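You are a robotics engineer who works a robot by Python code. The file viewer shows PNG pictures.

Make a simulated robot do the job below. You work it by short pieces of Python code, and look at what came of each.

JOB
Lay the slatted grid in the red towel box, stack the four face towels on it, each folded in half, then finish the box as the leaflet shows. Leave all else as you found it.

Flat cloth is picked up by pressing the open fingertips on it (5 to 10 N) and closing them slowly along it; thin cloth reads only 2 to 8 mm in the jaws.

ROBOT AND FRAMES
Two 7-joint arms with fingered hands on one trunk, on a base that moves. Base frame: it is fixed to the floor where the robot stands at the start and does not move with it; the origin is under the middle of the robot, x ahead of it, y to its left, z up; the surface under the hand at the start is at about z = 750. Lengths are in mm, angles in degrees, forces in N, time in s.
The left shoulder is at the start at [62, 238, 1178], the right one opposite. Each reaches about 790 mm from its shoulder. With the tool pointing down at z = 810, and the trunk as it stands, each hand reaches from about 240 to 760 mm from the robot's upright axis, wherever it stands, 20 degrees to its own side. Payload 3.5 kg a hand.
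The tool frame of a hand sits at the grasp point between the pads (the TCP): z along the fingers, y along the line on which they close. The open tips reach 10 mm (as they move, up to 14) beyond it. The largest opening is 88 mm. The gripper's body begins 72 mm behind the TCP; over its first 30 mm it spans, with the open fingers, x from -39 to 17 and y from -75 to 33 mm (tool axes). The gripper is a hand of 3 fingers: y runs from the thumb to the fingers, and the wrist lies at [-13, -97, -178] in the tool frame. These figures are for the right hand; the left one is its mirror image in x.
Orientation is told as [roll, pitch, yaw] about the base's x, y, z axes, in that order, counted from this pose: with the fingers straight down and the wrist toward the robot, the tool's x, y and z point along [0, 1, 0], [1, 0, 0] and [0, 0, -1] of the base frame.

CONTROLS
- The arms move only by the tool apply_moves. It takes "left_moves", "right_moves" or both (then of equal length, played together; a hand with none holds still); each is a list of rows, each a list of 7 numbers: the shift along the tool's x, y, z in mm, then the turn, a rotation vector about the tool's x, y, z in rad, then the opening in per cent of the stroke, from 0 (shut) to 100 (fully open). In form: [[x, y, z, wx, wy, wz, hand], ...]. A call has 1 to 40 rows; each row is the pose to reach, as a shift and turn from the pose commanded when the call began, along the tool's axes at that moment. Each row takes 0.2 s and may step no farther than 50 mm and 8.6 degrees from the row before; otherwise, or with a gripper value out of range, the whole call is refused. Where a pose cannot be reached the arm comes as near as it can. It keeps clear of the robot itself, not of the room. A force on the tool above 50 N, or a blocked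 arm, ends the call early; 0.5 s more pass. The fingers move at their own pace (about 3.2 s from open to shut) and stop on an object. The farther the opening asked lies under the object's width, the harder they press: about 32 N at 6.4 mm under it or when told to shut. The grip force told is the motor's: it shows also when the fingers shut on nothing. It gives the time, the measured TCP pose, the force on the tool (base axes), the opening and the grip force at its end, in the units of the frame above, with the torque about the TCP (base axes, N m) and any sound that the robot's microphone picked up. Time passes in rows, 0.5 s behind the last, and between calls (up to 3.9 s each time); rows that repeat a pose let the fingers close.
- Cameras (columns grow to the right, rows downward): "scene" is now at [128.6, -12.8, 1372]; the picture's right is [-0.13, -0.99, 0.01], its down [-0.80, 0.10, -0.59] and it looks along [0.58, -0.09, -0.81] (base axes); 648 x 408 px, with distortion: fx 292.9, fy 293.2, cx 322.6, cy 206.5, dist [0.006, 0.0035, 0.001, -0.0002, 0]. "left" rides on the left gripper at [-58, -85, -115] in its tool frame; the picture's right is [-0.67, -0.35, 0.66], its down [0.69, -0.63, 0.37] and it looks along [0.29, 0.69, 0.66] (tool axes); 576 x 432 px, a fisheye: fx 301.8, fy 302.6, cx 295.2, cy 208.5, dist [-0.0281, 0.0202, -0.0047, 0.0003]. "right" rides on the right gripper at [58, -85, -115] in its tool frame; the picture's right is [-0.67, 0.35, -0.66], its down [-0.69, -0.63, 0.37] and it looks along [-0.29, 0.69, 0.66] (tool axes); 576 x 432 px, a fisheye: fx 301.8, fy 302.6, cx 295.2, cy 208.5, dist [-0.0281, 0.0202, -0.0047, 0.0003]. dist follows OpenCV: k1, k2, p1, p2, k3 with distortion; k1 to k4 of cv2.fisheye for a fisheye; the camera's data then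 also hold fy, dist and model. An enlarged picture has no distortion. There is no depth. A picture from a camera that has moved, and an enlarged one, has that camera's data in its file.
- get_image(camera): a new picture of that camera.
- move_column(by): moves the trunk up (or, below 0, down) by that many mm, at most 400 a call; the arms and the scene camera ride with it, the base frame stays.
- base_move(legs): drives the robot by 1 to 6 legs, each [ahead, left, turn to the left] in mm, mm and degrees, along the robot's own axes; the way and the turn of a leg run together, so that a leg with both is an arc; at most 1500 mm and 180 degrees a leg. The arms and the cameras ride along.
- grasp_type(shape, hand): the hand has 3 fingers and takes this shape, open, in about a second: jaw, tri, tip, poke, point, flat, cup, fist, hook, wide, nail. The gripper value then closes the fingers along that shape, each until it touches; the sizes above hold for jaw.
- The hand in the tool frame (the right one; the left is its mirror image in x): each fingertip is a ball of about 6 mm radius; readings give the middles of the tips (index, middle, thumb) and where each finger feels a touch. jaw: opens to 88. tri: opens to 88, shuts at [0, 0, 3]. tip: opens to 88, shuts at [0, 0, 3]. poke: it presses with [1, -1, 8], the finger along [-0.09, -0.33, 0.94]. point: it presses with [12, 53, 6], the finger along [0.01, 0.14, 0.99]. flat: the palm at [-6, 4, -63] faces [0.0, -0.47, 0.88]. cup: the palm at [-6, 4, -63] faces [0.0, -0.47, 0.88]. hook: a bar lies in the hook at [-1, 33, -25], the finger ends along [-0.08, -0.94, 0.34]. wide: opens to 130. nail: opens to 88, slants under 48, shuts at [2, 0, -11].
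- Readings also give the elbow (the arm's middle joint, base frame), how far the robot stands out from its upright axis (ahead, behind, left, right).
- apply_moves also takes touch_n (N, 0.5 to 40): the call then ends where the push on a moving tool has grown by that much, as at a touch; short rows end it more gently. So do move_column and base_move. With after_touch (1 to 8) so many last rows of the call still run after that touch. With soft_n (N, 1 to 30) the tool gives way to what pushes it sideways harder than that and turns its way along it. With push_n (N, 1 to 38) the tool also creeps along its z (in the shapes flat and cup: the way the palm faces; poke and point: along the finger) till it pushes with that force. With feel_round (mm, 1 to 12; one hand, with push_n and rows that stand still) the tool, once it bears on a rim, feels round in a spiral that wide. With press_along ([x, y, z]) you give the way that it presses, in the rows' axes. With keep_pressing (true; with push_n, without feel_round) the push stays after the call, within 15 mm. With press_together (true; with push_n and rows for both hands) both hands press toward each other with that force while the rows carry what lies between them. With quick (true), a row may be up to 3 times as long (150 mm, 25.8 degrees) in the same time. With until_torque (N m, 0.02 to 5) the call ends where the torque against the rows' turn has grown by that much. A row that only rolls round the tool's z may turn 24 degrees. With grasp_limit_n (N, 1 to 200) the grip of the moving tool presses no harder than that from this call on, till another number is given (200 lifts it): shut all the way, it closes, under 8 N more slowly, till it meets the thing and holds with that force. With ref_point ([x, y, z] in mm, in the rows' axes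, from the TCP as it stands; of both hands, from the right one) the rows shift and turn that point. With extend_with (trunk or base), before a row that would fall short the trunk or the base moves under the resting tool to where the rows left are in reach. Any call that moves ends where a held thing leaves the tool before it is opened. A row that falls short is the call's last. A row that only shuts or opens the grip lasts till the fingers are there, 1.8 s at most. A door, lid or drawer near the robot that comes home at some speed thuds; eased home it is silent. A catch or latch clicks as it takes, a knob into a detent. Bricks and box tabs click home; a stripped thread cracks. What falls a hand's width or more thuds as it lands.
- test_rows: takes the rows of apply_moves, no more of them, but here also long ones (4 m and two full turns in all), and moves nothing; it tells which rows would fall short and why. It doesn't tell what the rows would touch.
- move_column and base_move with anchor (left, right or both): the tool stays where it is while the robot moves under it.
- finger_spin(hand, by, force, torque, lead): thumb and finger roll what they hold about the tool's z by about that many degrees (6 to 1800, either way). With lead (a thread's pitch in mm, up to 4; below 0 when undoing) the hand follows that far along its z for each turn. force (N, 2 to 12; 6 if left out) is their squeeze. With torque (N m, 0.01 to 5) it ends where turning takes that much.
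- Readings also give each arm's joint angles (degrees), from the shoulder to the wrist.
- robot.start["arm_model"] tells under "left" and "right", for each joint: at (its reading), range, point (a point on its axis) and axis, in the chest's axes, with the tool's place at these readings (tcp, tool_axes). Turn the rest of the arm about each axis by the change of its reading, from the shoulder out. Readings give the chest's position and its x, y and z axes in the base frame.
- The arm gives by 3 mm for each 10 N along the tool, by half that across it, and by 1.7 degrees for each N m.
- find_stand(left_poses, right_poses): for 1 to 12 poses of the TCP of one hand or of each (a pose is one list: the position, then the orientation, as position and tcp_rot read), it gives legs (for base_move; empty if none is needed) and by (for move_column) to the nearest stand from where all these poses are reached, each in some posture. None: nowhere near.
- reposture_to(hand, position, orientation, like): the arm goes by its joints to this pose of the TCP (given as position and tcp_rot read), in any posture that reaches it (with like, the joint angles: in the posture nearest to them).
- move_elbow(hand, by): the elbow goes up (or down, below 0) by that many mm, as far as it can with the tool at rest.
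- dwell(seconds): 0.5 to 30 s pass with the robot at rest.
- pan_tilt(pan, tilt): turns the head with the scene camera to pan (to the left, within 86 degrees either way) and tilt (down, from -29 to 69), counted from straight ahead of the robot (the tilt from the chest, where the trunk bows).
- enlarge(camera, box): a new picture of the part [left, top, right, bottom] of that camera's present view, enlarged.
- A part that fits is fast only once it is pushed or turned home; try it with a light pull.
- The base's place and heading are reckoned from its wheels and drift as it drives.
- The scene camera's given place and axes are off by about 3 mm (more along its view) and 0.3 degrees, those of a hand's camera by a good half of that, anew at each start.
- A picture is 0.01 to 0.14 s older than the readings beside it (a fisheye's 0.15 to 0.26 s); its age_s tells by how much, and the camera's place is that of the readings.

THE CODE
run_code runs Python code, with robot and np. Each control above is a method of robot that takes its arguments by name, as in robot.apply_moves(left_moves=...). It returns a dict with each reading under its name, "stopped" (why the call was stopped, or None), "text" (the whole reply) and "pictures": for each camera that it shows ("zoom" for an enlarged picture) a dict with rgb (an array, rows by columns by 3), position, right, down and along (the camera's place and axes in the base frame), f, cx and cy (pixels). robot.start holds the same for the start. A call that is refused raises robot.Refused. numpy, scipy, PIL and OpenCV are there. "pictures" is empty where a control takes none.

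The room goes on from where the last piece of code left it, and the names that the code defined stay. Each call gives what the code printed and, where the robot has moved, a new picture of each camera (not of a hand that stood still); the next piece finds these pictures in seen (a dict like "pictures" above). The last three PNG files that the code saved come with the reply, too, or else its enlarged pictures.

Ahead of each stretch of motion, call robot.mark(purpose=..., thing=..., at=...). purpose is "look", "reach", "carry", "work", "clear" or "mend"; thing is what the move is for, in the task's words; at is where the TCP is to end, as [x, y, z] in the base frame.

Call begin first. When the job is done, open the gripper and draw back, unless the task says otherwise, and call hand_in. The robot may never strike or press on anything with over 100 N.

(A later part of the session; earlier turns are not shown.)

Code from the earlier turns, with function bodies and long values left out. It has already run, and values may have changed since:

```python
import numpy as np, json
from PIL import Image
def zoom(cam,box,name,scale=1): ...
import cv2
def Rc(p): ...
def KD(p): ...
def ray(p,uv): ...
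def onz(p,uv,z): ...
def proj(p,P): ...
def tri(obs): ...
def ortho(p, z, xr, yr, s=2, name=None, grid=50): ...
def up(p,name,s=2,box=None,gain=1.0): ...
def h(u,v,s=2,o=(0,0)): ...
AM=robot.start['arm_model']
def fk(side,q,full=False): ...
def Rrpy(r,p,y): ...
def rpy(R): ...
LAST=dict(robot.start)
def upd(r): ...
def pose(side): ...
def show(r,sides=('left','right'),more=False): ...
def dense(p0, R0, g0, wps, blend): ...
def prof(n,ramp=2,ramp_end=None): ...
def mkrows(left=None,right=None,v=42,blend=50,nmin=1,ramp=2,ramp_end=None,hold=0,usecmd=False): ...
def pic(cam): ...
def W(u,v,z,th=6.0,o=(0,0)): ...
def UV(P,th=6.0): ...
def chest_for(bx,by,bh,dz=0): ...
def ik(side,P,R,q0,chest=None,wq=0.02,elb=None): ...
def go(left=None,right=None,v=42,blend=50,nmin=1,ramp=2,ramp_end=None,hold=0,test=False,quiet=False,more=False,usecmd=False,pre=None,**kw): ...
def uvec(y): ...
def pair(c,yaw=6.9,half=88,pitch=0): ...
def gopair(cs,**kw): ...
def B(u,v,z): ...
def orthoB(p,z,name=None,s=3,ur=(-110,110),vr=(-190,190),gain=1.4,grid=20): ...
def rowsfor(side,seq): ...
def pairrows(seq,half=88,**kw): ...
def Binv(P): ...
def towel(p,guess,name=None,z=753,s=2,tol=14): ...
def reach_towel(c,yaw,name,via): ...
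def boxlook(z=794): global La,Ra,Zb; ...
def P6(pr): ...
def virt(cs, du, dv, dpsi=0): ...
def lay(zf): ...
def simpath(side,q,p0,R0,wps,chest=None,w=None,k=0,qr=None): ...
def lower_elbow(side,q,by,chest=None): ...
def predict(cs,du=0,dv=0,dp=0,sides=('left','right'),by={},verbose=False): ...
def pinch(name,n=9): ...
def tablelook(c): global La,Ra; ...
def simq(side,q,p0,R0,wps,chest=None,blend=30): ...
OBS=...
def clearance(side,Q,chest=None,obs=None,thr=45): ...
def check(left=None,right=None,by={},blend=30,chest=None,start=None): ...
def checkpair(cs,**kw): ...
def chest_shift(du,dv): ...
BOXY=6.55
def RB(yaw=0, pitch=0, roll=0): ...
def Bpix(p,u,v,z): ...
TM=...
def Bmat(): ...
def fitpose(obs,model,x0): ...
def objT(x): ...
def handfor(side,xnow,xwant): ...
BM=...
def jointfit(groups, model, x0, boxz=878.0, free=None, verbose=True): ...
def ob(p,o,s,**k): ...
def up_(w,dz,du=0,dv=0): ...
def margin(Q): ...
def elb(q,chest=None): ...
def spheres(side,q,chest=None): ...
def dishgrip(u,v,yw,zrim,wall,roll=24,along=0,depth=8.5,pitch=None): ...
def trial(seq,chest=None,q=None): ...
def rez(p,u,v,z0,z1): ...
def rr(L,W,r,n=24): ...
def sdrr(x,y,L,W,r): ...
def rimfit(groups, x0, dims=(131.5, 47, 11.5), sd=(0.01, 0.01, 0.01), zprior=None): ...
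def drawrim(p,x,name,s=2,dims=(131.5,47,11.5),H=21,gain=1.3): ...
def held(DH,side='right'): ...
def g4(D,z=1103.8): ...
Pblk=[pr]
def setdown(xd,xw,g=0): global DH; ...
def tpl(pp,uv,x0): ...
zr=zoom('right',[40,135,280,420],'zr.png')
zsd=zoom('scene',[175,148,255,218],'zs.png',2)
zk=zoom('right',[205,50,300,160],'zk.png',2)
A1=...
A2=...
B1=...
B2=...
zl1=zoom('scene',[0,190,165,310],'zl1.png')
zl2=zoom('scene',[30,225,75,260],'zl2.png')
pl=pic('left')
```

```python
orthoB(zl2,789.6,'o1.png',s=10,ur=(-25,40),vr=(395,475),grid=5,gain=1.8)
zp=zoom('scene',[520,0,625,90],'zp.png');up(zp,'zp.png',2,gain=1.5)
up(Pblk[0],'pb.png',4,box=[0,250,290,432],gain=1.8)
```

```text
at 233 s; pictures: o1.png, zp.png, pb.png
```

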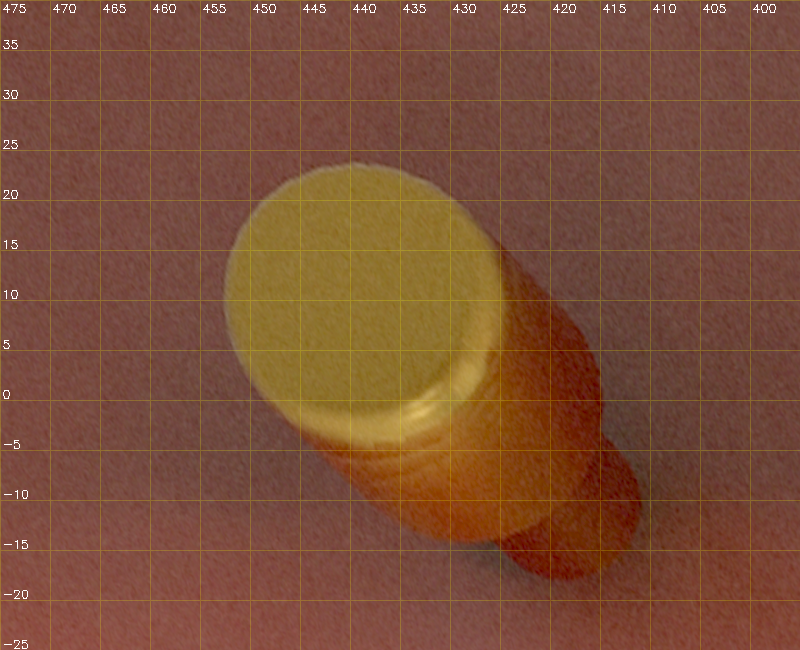

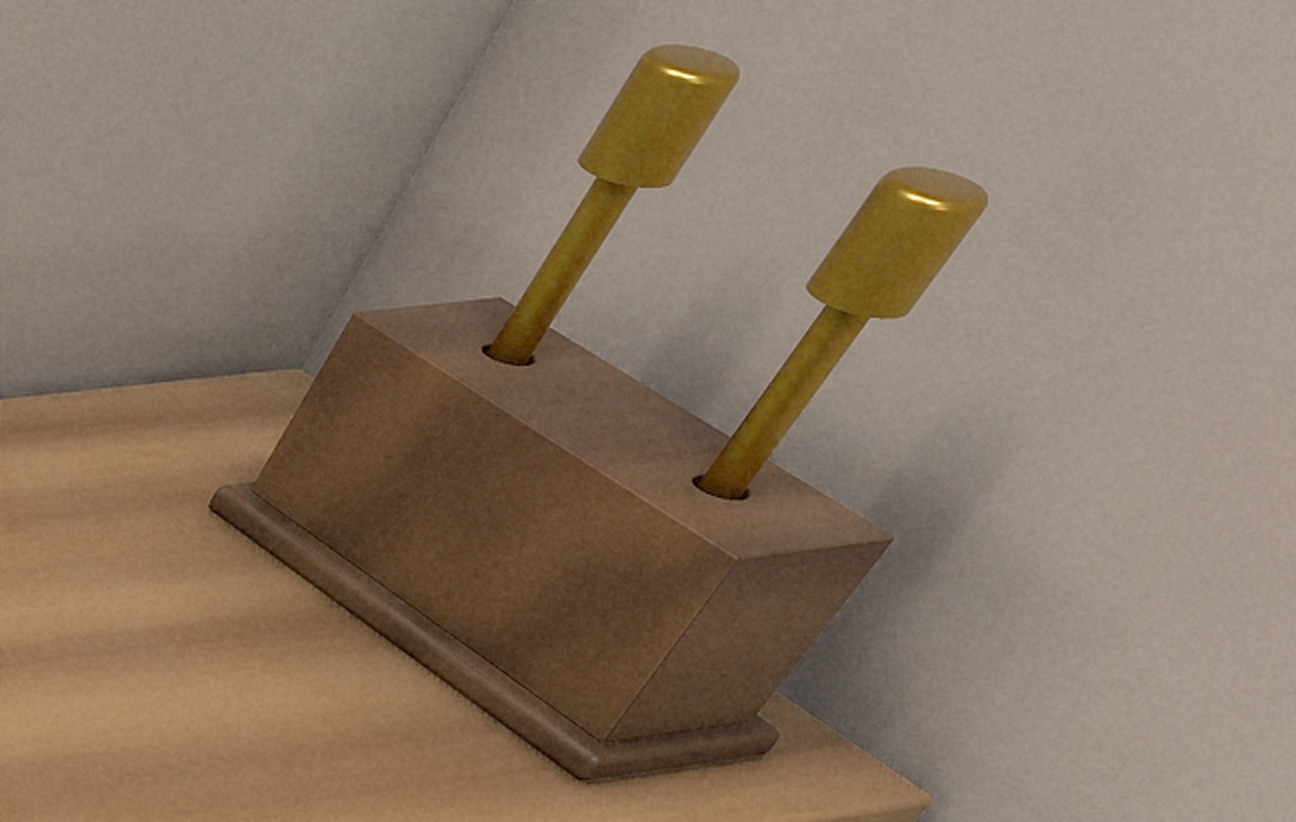

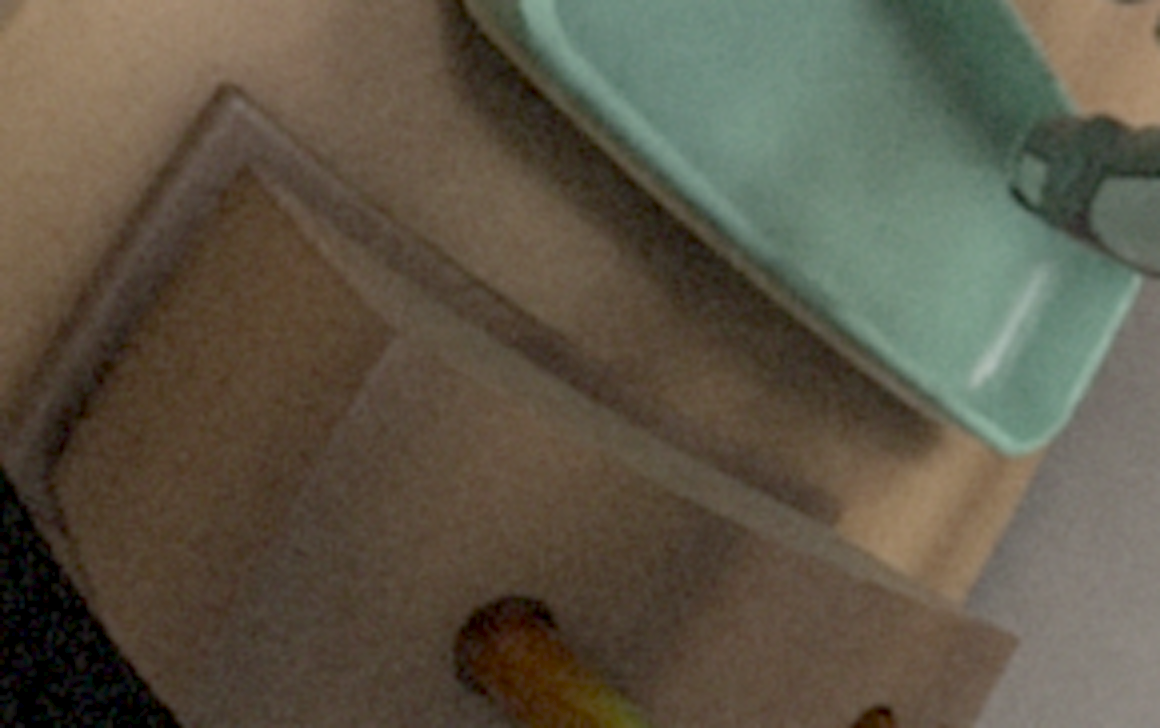

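```python
PB=Pblk[0];hb=lambda u,v:np.array(h(u,v,4))+[0,250]
for nm,(a_,b_) in dict(NLt=((736,559),(400,335)),FLt=((354,315),(1018,640)),NLb=((604,739),(250,170)),Hn=((720,487),(505,643))).items():
    X,e=tri([(zp,h(*a_,2)),(PB,hb(*b_))]);print(nm,Binv(X),e)
for z in(1121,1124,1127):
    print(z,'hand',[Binv(onz(PB,hb(*q_),z))[:2].round(1).tolist() for q_ in((400,335),(1018,640),(505,643),(878,728))])
    print(z,'scene',[Binv(onz(zp,h(*q_,2),z))[:2].round(1).tolist() for q_ in((736,559),(354,315),(720,487),(509,355),(893,540))])
def onv(p,uv,v):
    o=Binv(p['position']);d=Bmat().T@ray(p,uv);return o+d*(v-o[1])/d[1]
for nm,q_ in dict(ntop=(933,188),nbot=(858,296),nhole=(720,487),ftop=(690,63),fbot=(626,168),fhole=(509,355)).items(): print(nm,onv(zp,h(*q_,2),-642))
print(Binv(zp['position']),Binv(PB['position']))
```

```text
NLt [ -70.6 -625.  1122.3] [3.2, 3.2]
FLt [  35.3 -623.  1123.9] [2.9, 2.9]
NLb [ -69.8 -626.  1083.6] [3.2, 3.2]
Hn [ -46.3 -644.1 1123.2] [3.1, 3.1]
1121 hand [[-66.0, -624.5], [48.2, -623.8], [-39.8, -645.1], [24.7, -642.6]]
1121 scene [[-73.6, -625.3], [34.8, -623.7], [-48.2, -645.3], [11.3, -644.7], [-73.9, -663.8]]
1124 hand [[-68.0, -624.0], [41.9, -623.4], [-42.8, -643.9], [19.3, -641.5]]
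1124 scene [[-78.2, -618.2], [29.0, -616.7], [-53.1, -638.0], [5.7, -637.4], [-78.5, -656.3]]
1127 hand [[-70.1, -623.6], [35.5, -623.0], [-45.9, -642.7], [13.8, -640.4]]
1127 scene [[-82.7, -611.2], [23.1, -609.7], [-57.9, -630.7], [0.2, -630.2], [-83.0, -648.8]]
ntop [ -50.1 -642.  1177.1]
nbot [ -50.5 -642.  1158.5]
nhole [ -50.4 -642.  1122.3]
ftop [   9.9 -642.  1177. ]
fbot [   9.4 -642.  1158.3]
fhole [   9.2 -642.  1122.1]
[-456.9  -33.  1373.7] [-119.9 -613.4 1200.3]
at 233 s; pictures: none, as the robot has not moved
```

```python
print(Binv(pose('left')[0]),LAST['left_joint angles'],AM['left']['range'],AM['right']['range'])
for s_ in('left','right'): print(s_,[(n,Binv(c).round().tolist()) for c,r_,n in spheres(s_,LAST[s_+'_joint angles'])[:3]])
OBS['bracketL']=((-120,280,1040),(110,320,1058))
for yw,pt in((0,0),(-15,0),(-30,0),(15,0),(0,-8)):
    Rk=RB(yw,pt);K=(B(9.5,438.7,786),Rk)
    w1=[(B(-90,380,840),Rk),up_(K,32),K]
    print(yw,pt,end=' ');o=check(left=w1)
    w2=[up_(K,14,-4),(B(-120,420,825),Rk),(B(-195,340,960),Rk),(B(-150,150,985),Rk),(B(-20,10,985),Rk),(B(0,0,965),Rk),(B(0,0,949),Rk)]
    check(left=w2,start={'left':(o['left'],*K)})
wR=[(B(-30,-40,985),RB(70,0,-14)),(B(-120,-260,965),RB(15,0))]
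check(right=wR)
```

```text
[-214.3  221.8  849.7] [14.5, 64.2, -33.6, 137.5, 49.1, -83.2, 78.8] [[-66.0, 170.0], [-23.0, 147.0], [-147.0, 147.0], [2.0, 144.0], [-164.0, 164.0], [-164.0, 164.0], [-172.0, 172.0]] [[-66.0, 170.0], [-23.0, 147.0], [-147.0, 147.0], [2.0, 144.0], [-164.0, 164.0], [-164.0, 164.0], [-172.0, 172.0]]
left [('elbow', [-472.0, 490.0, 1029.0]), ('wrist', [-310.0, 253.0, 1029.0]), ('upper', [-524.0, 311.0, 1131.0])]
right [('elbow', [-231.0, -268.0, 1096.0]), ('wrist', [-57.0, -41.0, 1121.0]), ('upper', [-435.0, -261.0, 1156.0])]
0 0 left n 36 q end [ 39.2  54.9 -34.2  60.9  74.  -47.9  18.4] limit margin 7.0 j 4 {'Lshelf': (-6, 'wrist', 25), 'leaflet': (13, 'wrist', 25), 'bracketL': (43, 'wrist', 20)}
left n 75 q end [  72.4   24.   -54.    83.4   65.8 -103.    96.1] limit margin 5.0 j 4 {'Lshelf': (-2, 'knuckle', 43), 'leaflet': (14, 'fore', 68), 'bracketL': (21, 'knuckle', 38)}
-15 0 left n 36 q end [ 41.7  54.3 -34.5  53.1  94.4 -49.1 -12.4] limit margin 7.0 j 4 {'Lshelf': (-7, 'wrist', 25), 'leaflet': (12, 'wrist', 24)}
left n 75 q end [ 70.8  27.1 -52.5  84.8  66.8 -91.9  76.2] limit margin 8.0 j 4 {'Lshelf': (-3, 'fore', 74), 'leaflet': (8, 'fore', 70), 'bracketL': (22, 'knuckle', 38)}
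-30 0 left n 36 q end [ 46.6  51.1 -33.5  40.3 111.4 -58.8 -38.9] limit margin 7.0 j 4 {'Lshelf': (-10, 'wrist', 23), 'leaflet': (9, 'wrist', 23)}
left n 75 q end [ 70.5  29.7 -51.9  83.7  72.2 -81.9  55.3] limit margin 11.0 j 4 {'Lshelf': (-9, 'fore', 74), 'leaflet': (-1, 'fore', 70), 'bracketL': (24, 'knuckle', 37)}
15 0 left n 36 q end [ 37.9  53.1 -32.2  65.3  57.7 -54.9  46.3] limit margin 7.0 j 4 {'Lshelf': (-6, 'wrist', 25), 'leaflet': (13, 'wrist', 25), 'bracketL': (24, 'wrist', 24)}
left n 75 q end [  74.5   20.2  -55.3   79.5   68.2 -114.6  115. ] limit margin 4.0 j 4 {'Lshelf': (-3, 'knuckle', 44), 'leaflet': (17, 'fore', 68), 'bracketL': (21, 'knuckle', 39)}
0 -8 left n 36 q end [ 35.8  58.5 -38.4  66.4  66.8 -34.2  22.9] limit margin 7.0 j 4 {'Lshelf': (14, 'wrist', 27), 'leaflet': (33, 'wrist', 27)}
left n 75 q end [  68.7   24.4  -54.2   89.3   55.1 -102.    98.6] limit margin 1.0 j 4 {'Lshelf': (4, 'knuckle', 44), 'bracketL': (31, 'knuckle', 39), 'leaflet': (24, 'fore', 69)}
right n 46 q end [ 54.6  81.4 -52.1 125.8  76.4 -68.9  69.9] limit margin 18.0 j 4 {'Rshelf': (22, 'palm', 45)}
at 233 s; pictures: none, as the robot has not moved
```

```python
ps=pic('scene');zb=zoom('scene',[0,70,130,200],'zb.png');up(zb,'zb.png',2,gain=1.6)
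zbl=zoom('left',[0,20,140,200],'zbl.png');up(zbl,'zbl.png',1.5,gain=1.6)
def lidpath(Rk):
    K=(B(9.5,438.7,786),Rk)
    w1=[(B(-130,330,818),Rk),(B(-30,425,812),Rk),up_(K,22),K]
    w2=[up_(K,14,-5),(B(-110,420,812),Rk),(B(-188,370,880),Rk),(B(-188,290,982),Rk),(B(-160,130,990),Rk),(B(-20,10,985),Rk),(B(0,0,965),Rk),(B(0,0,949),Rk)]
    return K,w1,w2
for by in(0,-60,-120):
  for yw,pt in((0,-6),(12,-6),(24,-6)):
    K,w1,w2=lidpath(RB(yw,pt))
    print(by,yw,pt,end=' ');o=check(left=w1,by={'left':by} if by else {})
    o=check(left=w2,start={'left':(o['left'],*K)});print('    elbow',Binv(spheres('left',o['left'])[0][0]))
```

```text
0 0 -6 left n 35 q end [ 37.7  58.8 -40.3  65.3  69.7 -36.1  22.4] limit margin 7.0 j 4 {'Lshelf': (24, 'wrist', 28), 'leaflet': (44, 'wrist', 28)}
left n 77 q end [  70.2   24.8  -54.9   88.    58.3 -101.8   98.5] limit margin -0.0 j 4 {'Lshelf': (8, 'knuckle', 44), 'bracketL': (34, 'knuckle', 39), 'leaflet': (20, 'fore', 71)}
    elbow [-241.1  266.9 1071. ]
0 12 -6 left n 35 q end [ 35.2  55.8 -34.9  69.3  51.8 -45.4  47.8] limit margin 7.0 j 4 {'Lshelf': (24, 'wrist', 28), 'leaflet': (44, 'wrist', 28)}
left n 77 q end [  72.4   21.3  -56.5   84.4   60.9 -112.5  114. ] limit margin -1.0 j 4 {'Lshelf': (9, 'knuckle', 44), 'bracketL': (35, 'knuckle', 39), 'leaflet': (21, 'knuckle', 41)}
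    elbow [-236.9  245.7 1076. ]
0 24 -6 left n 40 q end [ 34.9  52.4 -32.   71.   42.1 -56.5  66.8] limit margin 7.0 j 4 {'Lshelf': (23, 'wrist', 33), 'bracketL': (32, 'wrist', 30), 'leaflet': (43, 'wrist', 32)}
left n 77 q end [  73.8   16.7  -55.9   78.9   64.4 -123.8  128.2] limit margin -1.0 j 7 {'Lshelf': (10, 'knuckle', 45), 'bracketL': (36, 'knuckle', 40), 'leaflet': (22, 'knuckle', 41)}
    elbow [-236.   220.1 1076.5]
-60 0 -6 left n 35 q end [ 31.7  50.1 -20.3  64.9  64.8 -46.6  15.2] limit margin 8.0 j 4 {'Lshelf': (24, 'wrist', 28), 'leaflet': (44, 'wrist', 28)}
left n 77 q end [  68.    23.1  -51.6   87.9   56.5 -103.6   96.6] limit margin 0.0 j 4 {'Lshelf': (8, 'knuckle', 44), 'bracketL': (34, 'knuckle', 39), 'leaflet': (21, 'knuckle', 41)}
    elbow [-245.4  262.3 1059.1]
-60 12 -6 left n 35 q end [ 30.6  47.5 -18.3  69.   48.8 -52.4  38.2] limit margin 8.0 j 4 {'Lshelf': (24, 'wrist', 28), 'leaflet': (44, 'wrist', 28)}
left n 77 q end [  70.2   19.7  -53.1   84.3   58.6 -114.2  112.1] limit margin -0.0 j 4 {'Lshelf': (9, 'knuckle', 44), 'bracketL': (35, 'knuckle', 39), 'leaflet': (21, 'knuckle', 41)}
    elbow [-241.3  241.4 1064. ]
-60 24 -6 left n 40 q end [ 31.   44.5 -17.4  70.8  38.1 -61.   57.4] limit margin 8.0 j 4 {'Lshelf': (23, 'wrist', 33), 'bracketL': (32, 'wrist', 30), 'leaflet': (43, 'wrist', 32)}
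left n 77 q end [  71.5   14.9  -52.1   78.8   61.2 -125.5  126.1] limit margin -4.0 j 7 {'Lshelf': (10, 'knuckle', 45), 'bracketL': (36, 'knuckle', 40), 'leaflet': (22, 'knuckle', 41)}
    elbow [-241.1  215.3 1064.1]
-120 0 -6 left n 35 q end [ 29.6  39.3  -1.4  64.8  58.1 -56.7   7.1] limit margin 8.0 j 4 {'Lshelf': (24, 'wrist', 28), 'leaflet': (44, 'wrist', 28)}
left n 77 q end [  64.7   20.1  -46.3   87.7   53.3 -106.    93.2] limit margin 1.0 j 4 {'Lshelf': (8, 'knuckle', 44), 'bracketL': (34, 'knuckle', 39), 'leaflet': (21, 'knuckle', 41)}
    elbow [-253.1  253.2 1041. ]
-120 12 -6 left n 35 q end [ 28.7  37.3  -1.8  68.8  43.9 -59.3  27.7] limit margin 8.0 j 4 {'Lshelf': (24, 'wrist', 28), 'leaflet': (44, 'wrist', 28)}
left n 77 q end [  67.4   17.2  -48.5   84.2   55.2 -116.1  109.2] limit margin -0.0 j 4 {'Lshelf': (9, 'knuckle', 44), 'bracketL': (35, 'knuckle', 39), 'leaflet': (21, 'knuckle', 41)}
    elbow [-248.1  234.2 1048.6]
-120 24 -6 left n 40 q end [ 29.3  34.8  -2.3  70.6  32.5 -64.9  46.5] limit margin 8.0 j 4 {'Lshelf': (23, 'wrist', 33), 'bracketL': (32, 'wrist', 30), 'leaflet': (43, 'wrist', 32)}
left n 77 q end [  63.3    6.1  -37.4   78.4   45.6 -128.5  115. ] limit margin -13.0 j 6 {'Lshelf': (10, 'knuckle', 45), 'bracketL': (36, 'knuckle', 40), 'leaflet': (22, 'knuckle', 41)}
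    elbow [-265.9  187.2 1021.6]
at 233 s; pictures: zb.png, zbl.png
```

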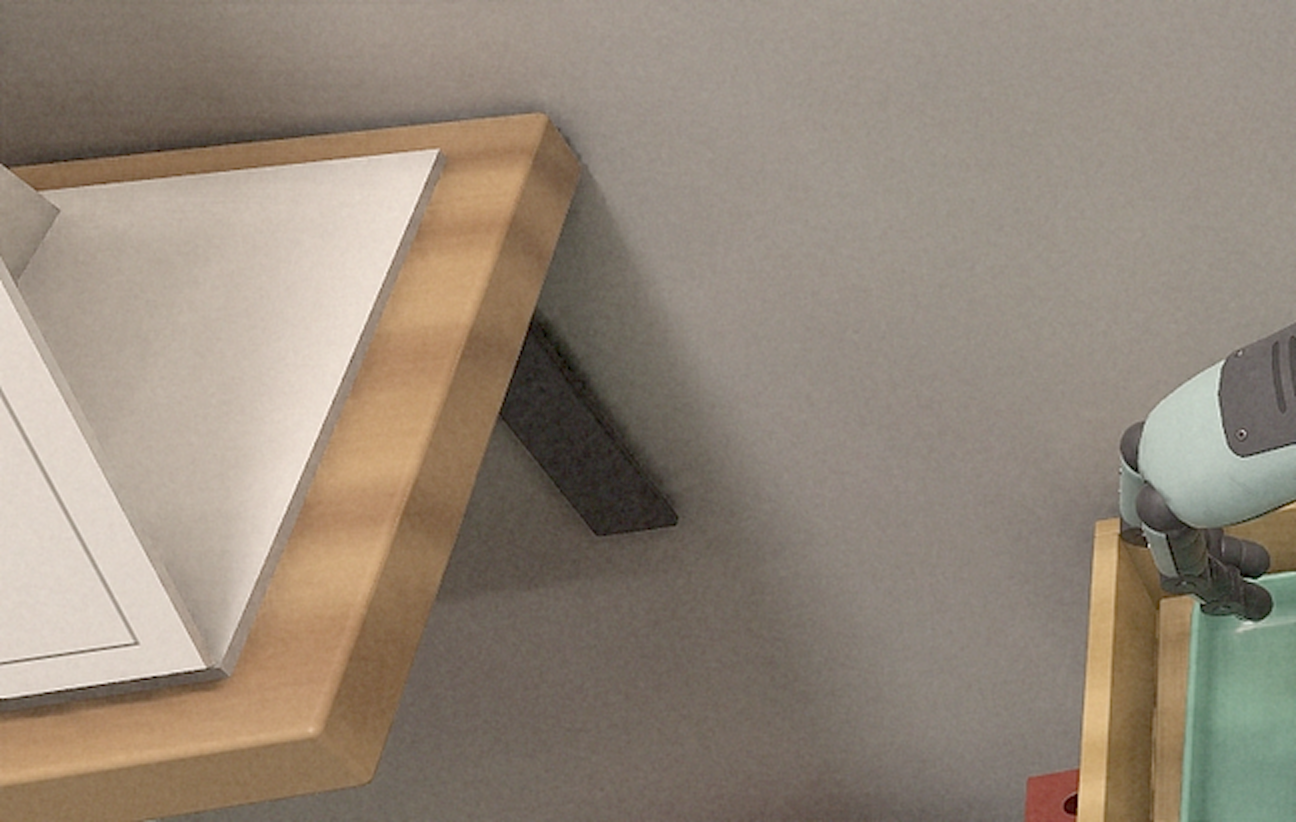

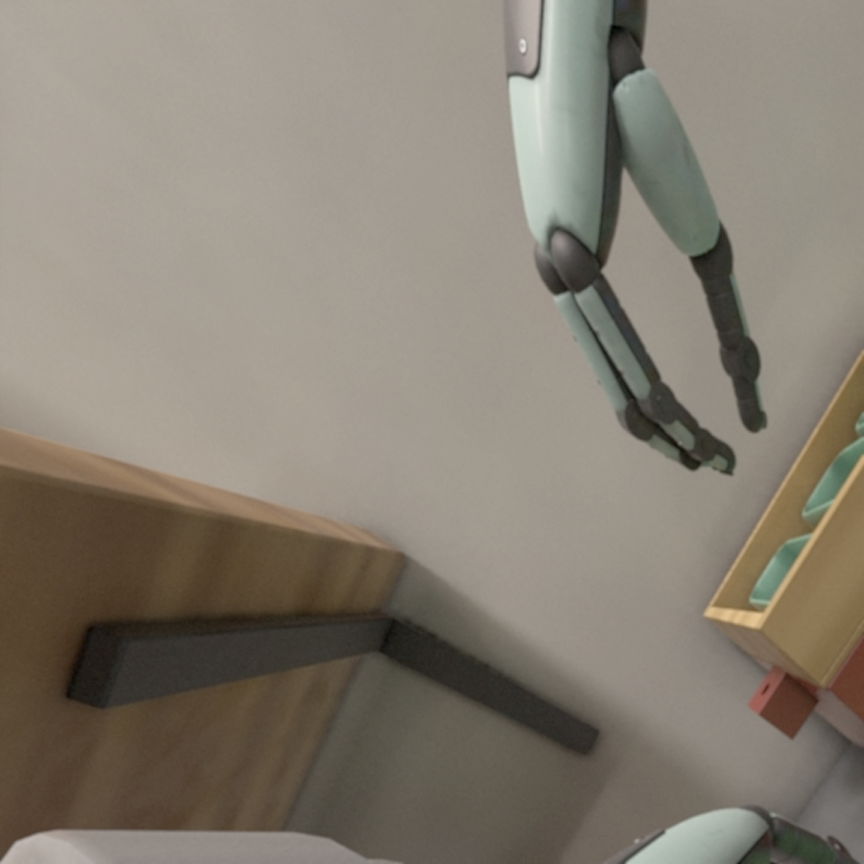

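```python
for nm,(a_,b_) in dict(shelfFRb=((580,160),(408,556)),brR=((677,520),(598,735)),brL=((597,534),(586,753))).items():
    X,e=tri([(zb,h(*a_,2)),(zbl,h(*b_,1.5))]);print(nm,Binv(X),e)
print('bracket end',[Binv(onz(zbl,h(*q_,1.5),1058)).round().tolist() for q_ in((92,623),(68,692))],[Binv(onz(zbl,h(*q_,1.5),1050)).round().tolist() for q_ in((125,640),(103,708))])
print('shelf corner',[Binv(onz(zb,h(315,735,2),z)).round().tolist() for z in(1076,1078,1080)],[Binv(onz(zb,h(372,782,2),z)).round().tolist() for z in(1056,1058,1060)])
print('leaflet corner',Binv(onz(zb,h(220,670,2),1082)),Binv(onz(zb,h(0,262,2),1200)))
```

```text
shelfFRb [ 108.4  239.  1058.8] [0.2, 0.2]
brR [105.1 279.4 933.8] [1.7, 1.7]
brL [100.6 298.8 935.9] [0.7, 0.7]
bracket end [[-87.0, 274.0, 1058.0], [-88.0, 297.0, 1058.0]] [[-95.0, 272.0, 1050.0], [-94.0, 295.0, 1050.0]]
shelf corner [[-128.0, 236.0, 1076.0], [-130.0, 235.0, 1078.0], [-132.0, 233.0, 1080.0]] [[-123.0, 240.0, 1056.0], [-125.0, 238.0, 1058.0], [-127.0, 236.0, 1060.0]]
leaflet corner [-111.1  253.8 1082. ] [-155.3  191.4 1200. ]
at 233 s; pictures: none, as the robot has not moved
```

```python
OBS['Lshelf']=((-130,234,1057),(110,720,1079));OBS['leaflet']=((-115,252,1079),(110,720,1400));OBS['bracketL']=((-97,271,1046),(110,300,1058))
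OBS['back']=((100,-900,0),(300,900,2000));OBS['Rshelf']=((-93,-700,1056),(110,-295,1080));OBS['block']=((-72,-668,1080),(42,-621,1126));OBS['pins']=((-52,-653,1125),(25,-635,1181))
def lidpath(Rk,ub=-180):
    K=(B(9.5,438.7,786),Rk)
    w1=[(B(-130,330,818),Rk),(B(-30,425,812),Rk),up_(K,22),K]
    w2=[up_(K,14,-5),(B(-110,420,812),Rk),(B(ub,375,880),Rk),(B(ub,300,980),Rk),(B(ub+20,130,990),Rk),(B(-20,10,985),Rk),(B(0,0,965),Rk),(B(0,0,949),Rk)]
    return K,w1,w2
for yw,pt,ub in((6,-4,-180),(6,-4,-186),(6,-2,-184),(0,-4,-182)):
    K,w1,w2=lidpath(RB(yw,pt),ub)
    print(yw,pt,ub,end=' ');o=check(left=w1)
    o=check(left=w2,start={'left':(o['left'],*K)})
```

```text
6 -4 -180 left n 35 q end [ 37.   56.6 -36.3  66.2  62.3 -43.4  34. ] limit margin 7.0 j 4 {'Lshelf': (19, 'wrist', 28), 'leaflet': (42, 'wrist', 30)}
left n 76 q end [  72.1   23.1  -55.7   85.1   61.9 -107.1  105.6] limit margin 2.0 j 4 {'Lshelf': (9, 'knuckle', 43), 'leaflet': (32, 'knuckle', 41)}
6 -4 -186 left n 35 q end [ 37.   56.6 -36.3  66.2  62.3 -43.4  34. ] limit margin 7.0 j 4 {'Lshelf': (19, 'wrist', 28), 'leaflet': (42, 'wrist', 30)}
left n 77 q end [  72.1   23.1  -55.6   85.1   61.9 -107.2  105.6] limit margin 1.0 j 4 {'Lshelf': (15, 'knuckle', 43), 'leaflet': (37, 'knuckle', 42)}
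6 -2 -184 left n 35 q end [ 37.9  55.7 -35.3  64.7  64.8 -46.4  32.1] limit margin 7.0 j 4 {'Lshelf': (15, 'wrist', 28), 'leaflet': (38, 'wrist', 29)}
left n 77 q end [  72.8   23.   -55.3   83.7   64.3 -107.2  104.8] limit margin 2.0 j 4 {'Lshelf': (11, 'knuckle', 43), 'leaflet': (34, 'knuckle', 42)}
0 -4 -182 left n 35 q end [ 38.1  57.7 -38.5  64.   71.6 -39.9  20.8] limit margin 7.0 j 4 {'Lshelf': (19, 'wrist', 28), 'leaflet': (42, 'wrist', 30)}
left n 76 q end [  71.1   24.7  -54.9   86.6   61.  -102.    97.8] limit margin 2.0 j 4 {'Lshelf': (11, 'knuckle', 43), 'leaflet': (34, 'knuckle', 41)}
at 233 s; pictures: none, as the robot has not moved
```

```python
OBSP={k:v for k,v in OBS.items() if k not in('pins',)}
def pinsim(dz=0,du=0,dv=0,yp=-35,pt=-4,yr=10,yl=45,verbose=True):
    cp,ch=chest_shift(du,dv);chest=(cp+[0,0,dz],ch);a,l=uvec(BOXY)
    q=np.array(LAST['right_joint angles']);p0=pose('right');p0=(p0[0]+du*a+dv*l+[0,0,dz],p0[1])
    V=(B(-125,-250,965),RB(12,pt));Rp=RB(yp,pt)
    N=(B(-43.8,-644.5,1174),Rp);F=(B(16.3,-643.5,1174),Rp);HR=(B(0,-167.5,940),RB(yr,pt));HL=(B(0,167.5,940),RB(yl,pt))
    legs=[[(B(-30,-40,990),RB(70,0,-14)),V],
          [(B(-160,-260,1100),RB(0,pt)),(B(-130,-480,1200),Rp),up_(N,30),N],
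          [up_(N,55),(B(-40,-300,1200),RB(-5,pt)),up_(HR,170,0,-20),up_(HR,85),HR],
          [up_(HR,120),(B(-20,-260,1180),RB(-5,pt)),up_(F,40,0,60),up_(F,28),F],
          [up_(F,55),(B(-20,-300,1200),RB(0,pt)),(B(-10,60,1070),HL[1]),up_(HL,85),HL]]
    for i,w in enumerate(legs):
        Q=simq('right',q,*p0,w,chest);q=Q[-1];p0=w[-1];rg=np.array(AM['right']['range']);mg=np.minimum(Q-rg[:,0],rg[:,1]-Q).min(0)
        print('  ',i,'q',q.round(),'margin',mg.min().round(),'j',mg.argmin()+1,'min j4',Q[:,3].min().round(),clearance('right',Q,chest,OBSP,thr=30))
for kw in[dict(),dict(dz=80),dict(dz=40,du=20),dict(yp=-50,pt=-8,yl=60)]:
    print(kw);pinsim(**kw)
```

```text
{}
   0 q [ 52.  80. -50. 130.  68. -71.  79.] margin 14.0 j 4 min j4 71.0 {}
   1 q [ 73.  89. -43.  59.  97. -88.  50.] margin 7.0 j 4 min j4 58.0 {'Rshelf': (29, 'knuckle', 2), 'Rwall': (18, 'knuckle', 59)}
   2 q [ 63.  51. -54.  99.  66. -78.  74.] margin 42.0 j 4 min j4 54.0 {'Rwall': (18, 'knuckle', 3), 'Rshelf': (27, 'fore', 71)}
   3 q [ 87.  71. -44.  32.  86. -85.  37.] margin 27.0 j 4 min j4 29.0 {'Rshelf': (27, 'fore', 0), 'Rwall': (19, 'knuckle', 68)}
   4 q [ 84.   1. -57.  47.  71. -61.  33.] margin 11.0 j 4 min j4 13.0 {'Rwall': (19, 'knuckle', 3)}
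{'dz': 80}
   0 q [ 36.  70. -45. 125.  54. -70.  75.] margin 19.0 j 4 min j4 71.0 {}
   1 q [ 53.  87. -31.  67.  91. -79.  52.] margin 5.0 j 4 min j4 66.0 {'Rshelf': (29, 'knuckle', 2), 'Rwall': (18, 'knuckle', 59)}
   2 q [ 53.  44. -51.  93.  53. -72.  68.] margin 36.0 j 4 min j4 64.0 {'Rwall': (18, 'knuckle', 3)}
   3 q [ 69.  72. -33.  44.  81. -80.  42.] margin 38.0 j 4 min j4 44.0 {'Rwall': (19, 'knuckle', 68)}
   4 q [ 78.  -6. -56.  34.  65. -50.  22.] margin 17.0 j 2 min j4 34.0 {'Rwall': (19, 'knuckle', 3)}
{'dz': 40, 'du': 20}
   0 q [ 41.  78. -47. 132.  60. -72.  81.] margin 12.0 j 4 min j4 71.0 {}
   1 q [ 59.  94. -37.  69.  98. -81.  53.] margin 1.0 j 4 min j4 69.0 {'Rshelf': (29, 'knuckle', 2), 'Rwall': (18, 'knuckle', 59)}
   2 q [ 56.  50. -53. 102.  59. -77.  75.] margin 34.0 j 4 min j4 66.0 {'Rwall': (18, 'knuckle', 3), 'Rshelf': (26, 'fore', 71)}
   3 q [ 72.  78. -37.  50.  88. -85.  46.] margin 35.0 j 4 min j4 49.0 {'Rshelf': (26, 'fore', 0), 'Rwall': (19, 'knuckle', 68)}
   4 q [ 79.   1. -59.  52.  65. -60.  37.] margin 24.0 j 2 min j4 45.0 {'Rwall': (19, 'knuckle', 3)}
{'yp': -50, 'pt': -8, 'yl': 60}
   0 q [ 47.  80. -47. 132.  62. -70.  81.] margin 12.0 j 4 min j4 71.0 {}
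   1 q [ 71.  88. -41.  66.  86. -94.  72.] margin 4.0 j 4 min j4 65.0 {'Rwall': (19, 'knuckle', 62)}
   2 q [ 59.  50. -50. 102.  59. -78.  74.] margin 38.0 j 4 min j4 62.0 {'Rwall': (19, 'knuckle', 0)}
   3 q [ 83.  73. -44.  43.  76. -90.  62.] margin 39.0 j 4 min j4 41.0 {'Rwall': (20, 'knuckle', 68)}
   4 q [ 81.   1. -49.  45.  80. -58.   5.] margin 24.0 j 2 min j4 36.0 {'Rwall': (20, 'knuckle', 0)}
at 233 s; pictures: none, as the robot has not moved
```

```python
Rk=RB(4,-4);K=(B(9.5,438.7,786),Rk)
wl=[(B(-130,330,820),Rk,55),(B(-35,425,813),Rk,55),(*up_(K,25),55)]
wr=[(B(-30,-40,990),RB(66,-2,-13),25),(B(-115,-240,968),RB(14,-4),38)]
check(left=[w[:2] for w in wl]+[K],right=[w[:2] for w in wr])
go(left=wl,right=wr,test=True)
robot.mark(purpose='reach',thing='red lid',at=K[0].round().tolist())
r=go(left=wl,right=wr,v=36,ramp_end=3,more=True)
pl=pic('left');up(pl,'l.png',2,gain=1.6)
```

```text
left n 35 q end [ 37.3  57.  -37.   65.5  65.2 -42.1  29.8] limit margin 7.0 j 4 {'Lshelf': (18, 'wrist', 29), 'leaflet': (41, 'wrist', 30)}
right n 46 q end [ 53.1  77.9 -50.2 127.9  70.  -71.9  76.4] limit margin 16.0 j 4 {'Rshelf': (35, 'palm', 45)}
13 rows: every row is in reach
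left fingertips at the last pose, as now bent (base frame): [[598.0, 588.0, 810.0], [596.0, 603.0, 810.0], [551.0, 584.0, 807.0]]
right fingertips at the last pose, as now bent (base frame): [[539.0, -92.0, 965.0], [544.0, -105.0, 965.0], [517.0, -106.0, 963.0]]
t 237.3 stopped: None
  left [574.3, 588.3, 811.5] [0.1, -3.9, 10.3] F [0.6, -1.3, 0.1] M [0.27, -0.01, 0.02] open 47.2 gf 0.1 elb [183.0, 564.0, 1049.0]
    q [37.0, 59.9, -35.1, 69.9, 67.3, -45.9, 31.3] tips [[-5.5, 29.1, 2.8], [10.0, 29.2, 2.9], [-0.5, -30.7, 3.5]]
  right [529.3, -100.7, 967.4] [-0.1, -3.9, 20.8] F [1.7, 2.3, -3.6] M [-0.12, -0.12, 0.1] open 32.0 gf 0.1 elb [296.0, -406.0, 1155.0]
    q [53.7, 77.7, -50.2, 128.2, 70.5, -72.7, 76.6] tips [[5.3, 22.5, 3.9], [-10.2, 21.8, 3.4], [-0.3, -22.8, 2.5]]
  > left joints allow a turn about the tool's z of: [50.0, -110.0]
  > right joints allow a turn about the tool's z of: [60.0, -140.0]
at 237 s; pictures: scene, right, left, l.png
```

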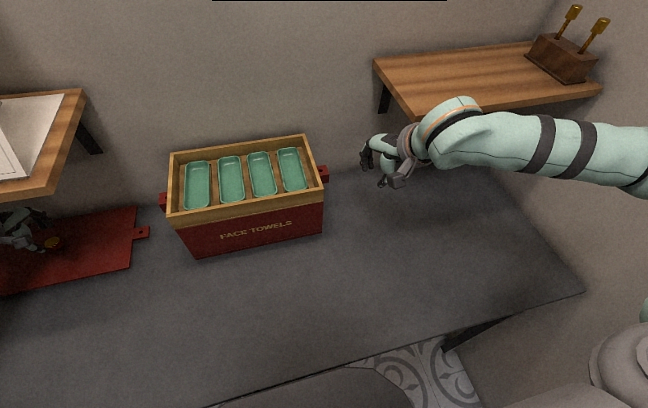

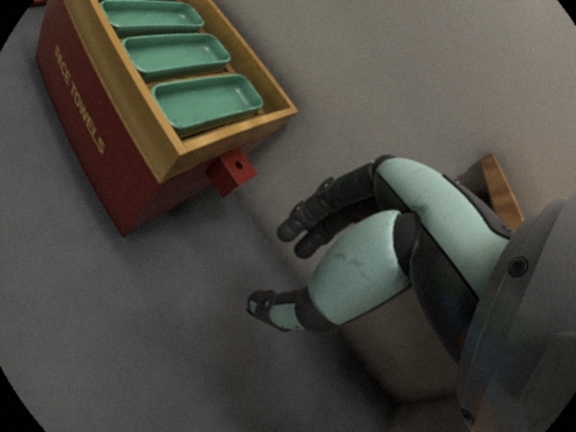

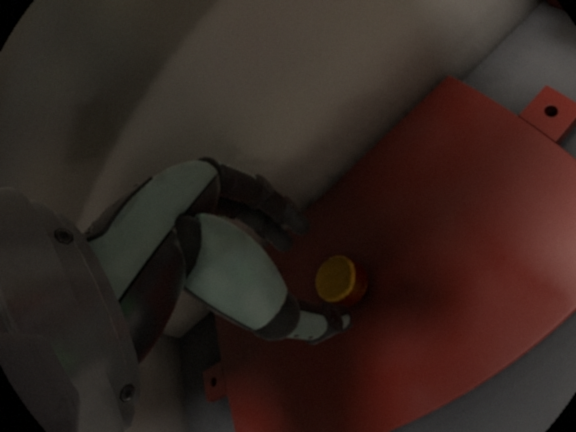

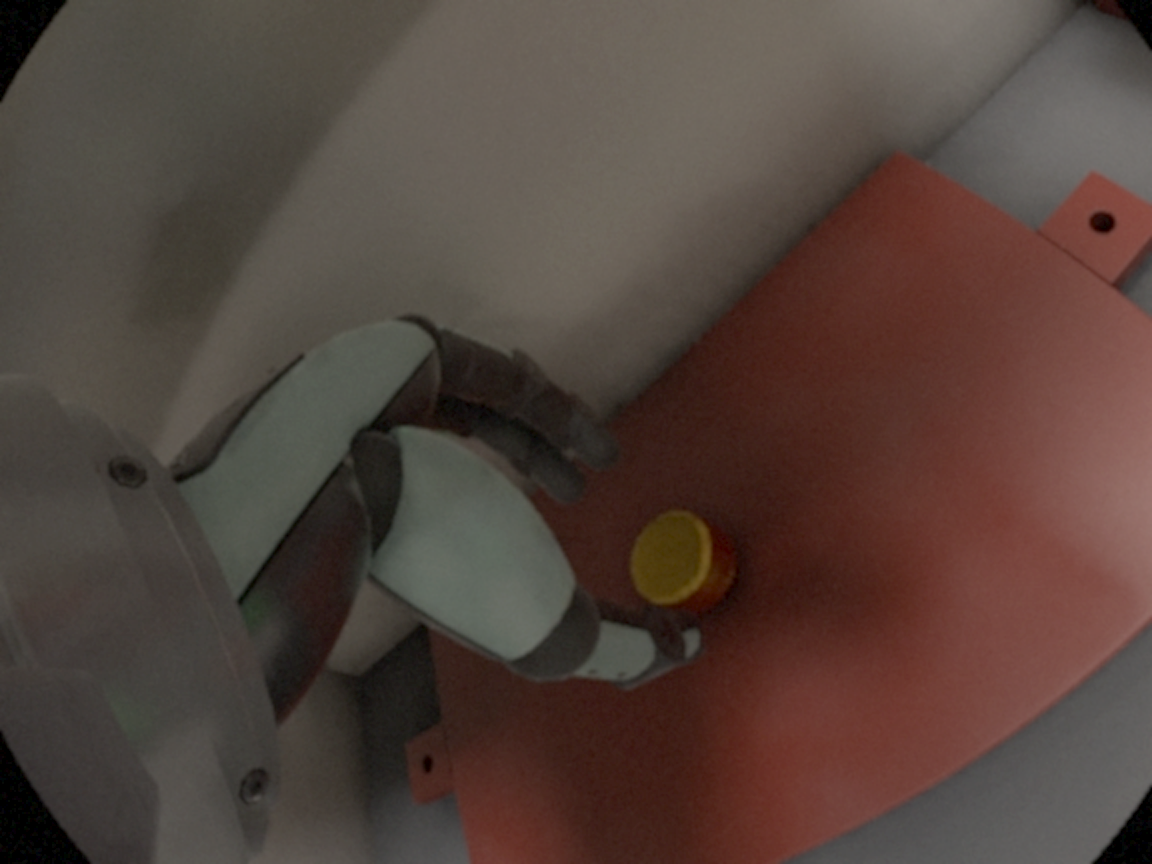

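```python
def lidpics(tag=''):
    a_=zoom('left',[420,45,576,165],'a.png');b_=zoom('left',[185,335,275,425],'b.png');c_=zoom('left',[290,230,390,330],'c.png')
    ims=[cv2.resize((255*(x['rgb']/255.)**(1/2.0)).astype(np.uint8),(576,576)) for x in(a_,b_,c_)]
    Image.fromarray(np.hstack(ims)).save('lid3.png');return a_,b_,c_
La,Lb,Lc=lidpics();print(La['rgb'].shape,Lb['rgb'].shape,Lc['rgb'].shape)
zsd=zoom('scene',[155,120,335,235],'zs.png',2)
orthoB(zsd,905.5,'o1.png',s=3.5,ur=(-100,100),vr=(-165,165),grid=10)
up(La,'a.png',2,gain=1.6)
Image.open('lid3.png').save('lid3.png')
```

```text
(576, 576, 3) (576, 576, 3) (576, 576, 3)
at 237 s; pictures: o1.png, a.png, lid3.png
```

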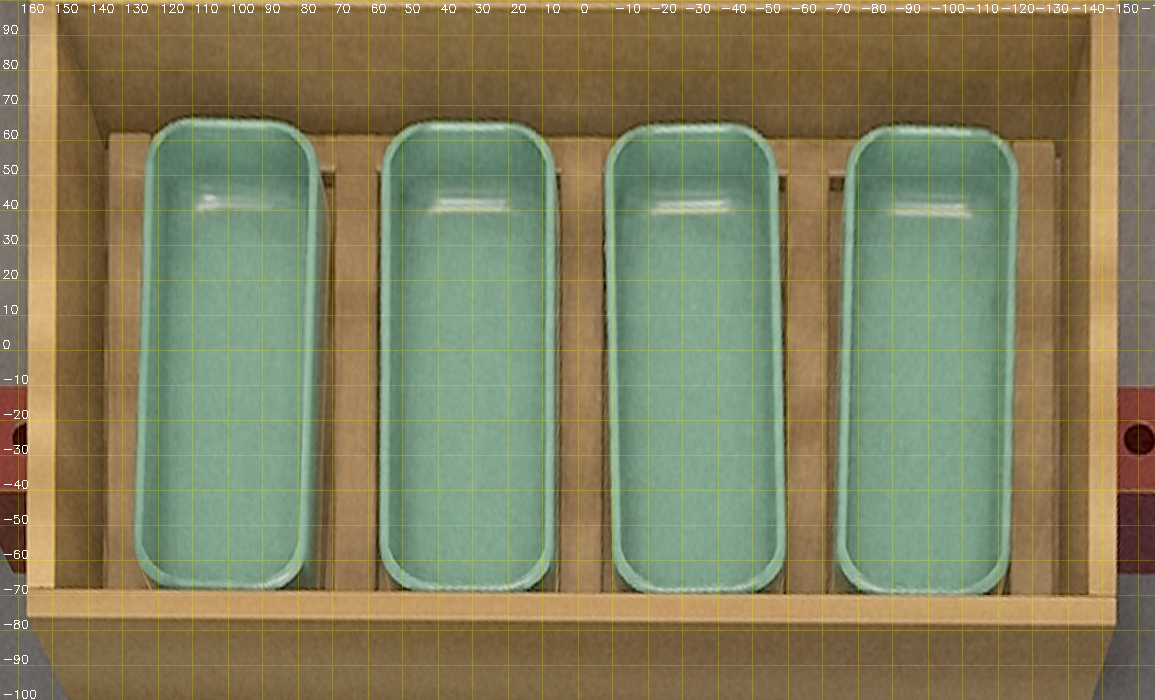

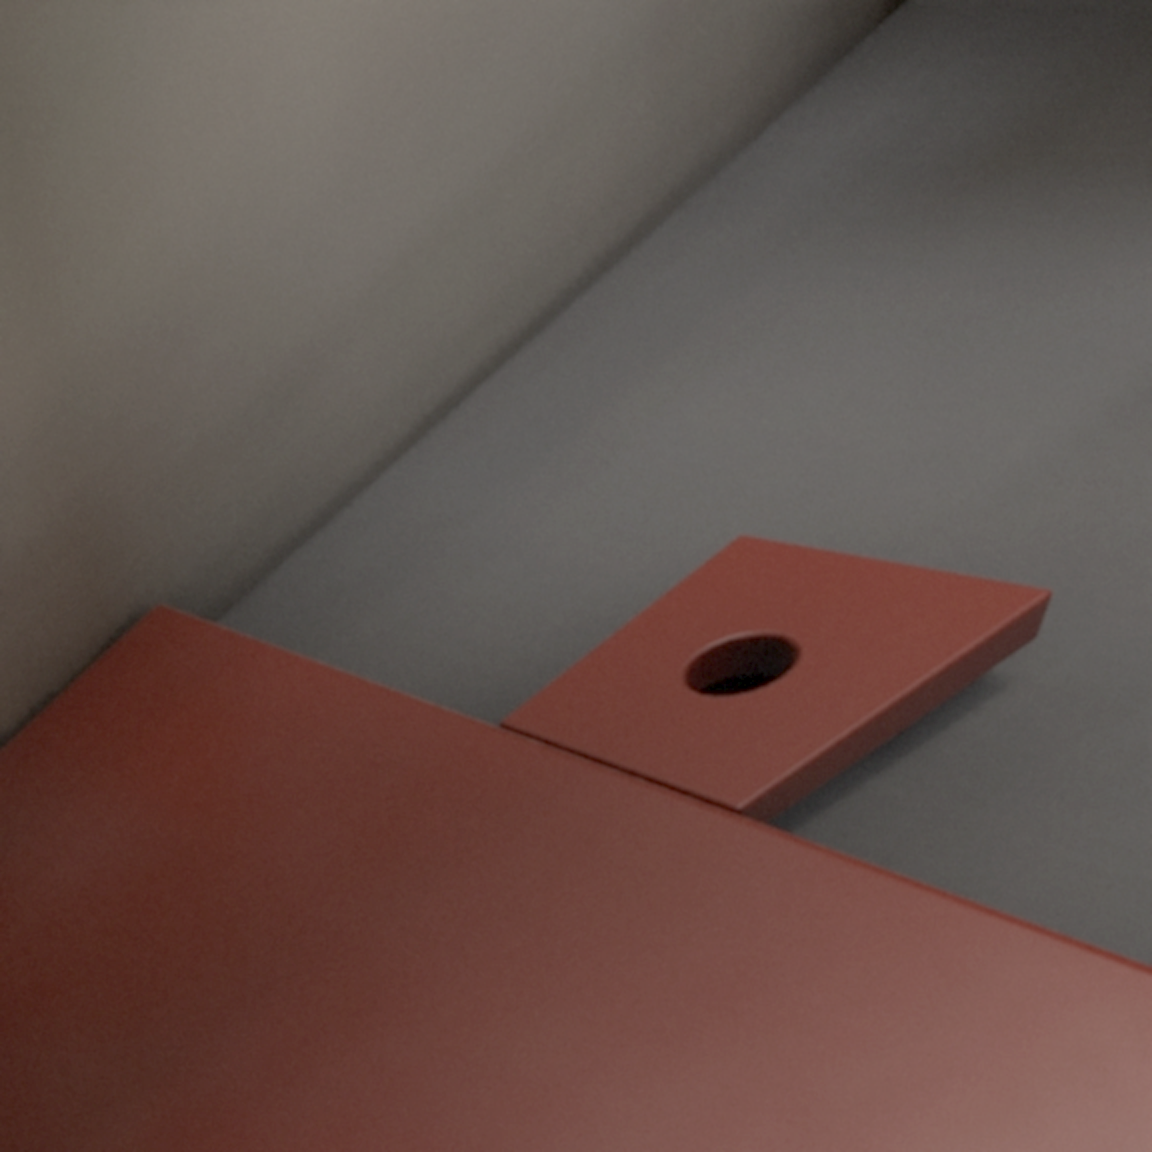

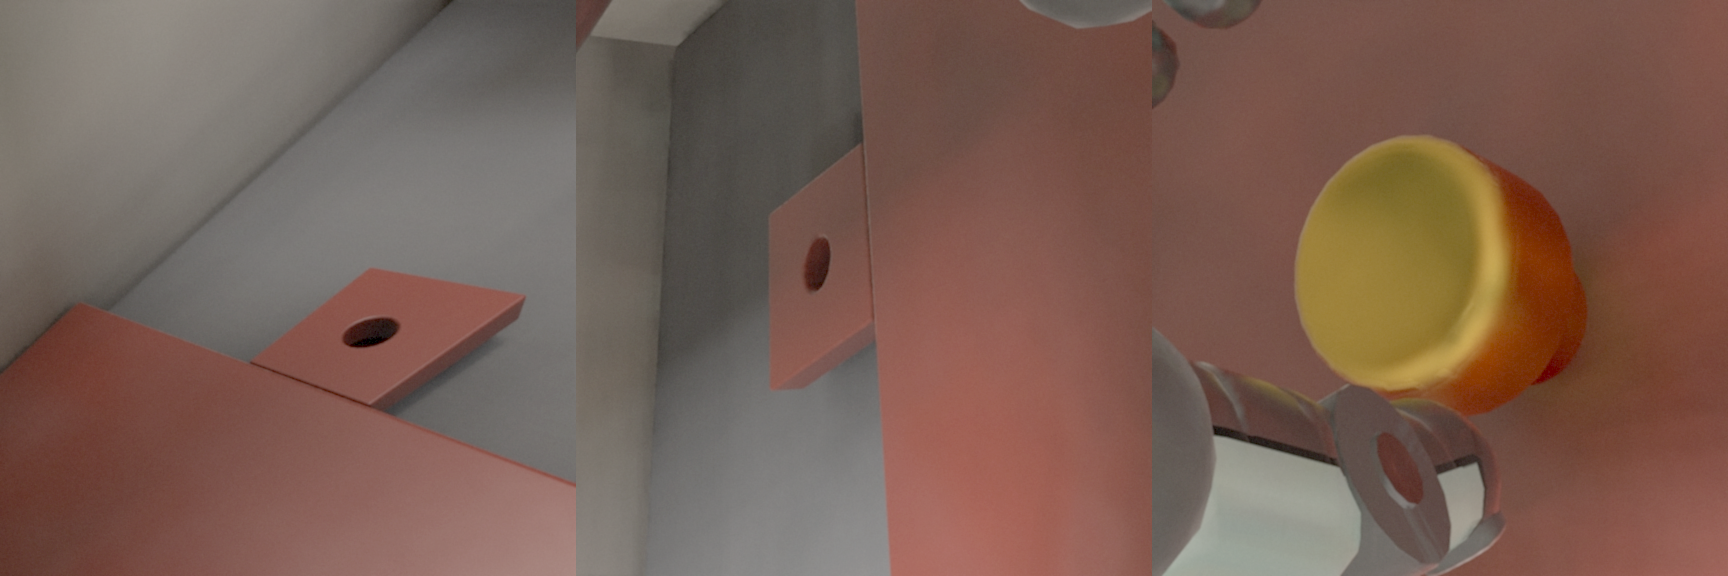

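```python
LP=dict(FR=(La,(80,303)),RFo=(La,(371,268)),RNo=(La,(524,296)),HR=(La,(371,332)),RFi=(La,(251,362)),RNi=(La,(371,404)),HL=(Lb,(241,264)),LFo=(Lb,(194,215)),LNo=(Lb,(196,389)),LFi=(Lb,(285,145)),LNi=(Lb,(297,320)))
for z in(763,764.5): print(z,{k:Binv(onz(p_,uv,z))[:2].round(1).tolist() for k,(p_,uv) in LP.items()})
for z in(786,788,790): print(z,Binv(onz(Lc,(248,262),z)))
X,e=tri([(Lc,(248,262)),(zl2,h(640,393,2)),(zk,h(603,755,2))]);print(Binv(X),e)
orthoB(Lc,787.5,'o1.png',s=10,ur=(-25,40),vr=(405,475),grid=5,gain=1.8)
```

```text
763 {'FR': [94.9, 292.8], 'RFo': [24.9, 258.2], 'RNo': [-5.6, 258.0], 'HR': [9.5, 274.1], 'RFi': [24.5, 291.1], 'RNi': [-6.2, 290.5], 'HL': [7.3, 605.2], 'LFo': [22.7, 621.6], 'LNo': [-8.3, 621.2], 'LFi': [22.7, 588.9], 'LNi': [-8.3, 588.3]}
764.5 {'FR': [93.3, 293.6], 'RFo': [23.9, 259.3], 'RNo': [-6.3, 259.1], 'HR': [8.7, 275.1], 'RFi': [23.5, 291.9], 'RNi': [-6.9, 291.3], 'HL': [6.5, 603.0], 'LFo': [21.7, 619.3], 'LNo': [-9.0, 618.8], 'LFi': [21.8, 586.8], 'LNi': [-8.9, 586.2]}
786 [  9.6 440.6 786. ]
788 [  8.3 439.6 788. ]
790 [  7.  438.6 790. ]
[ 10.3 439.6 788.8] [2.1, 0.5, 2.0]
at 237 s; pictures: o1.png
```

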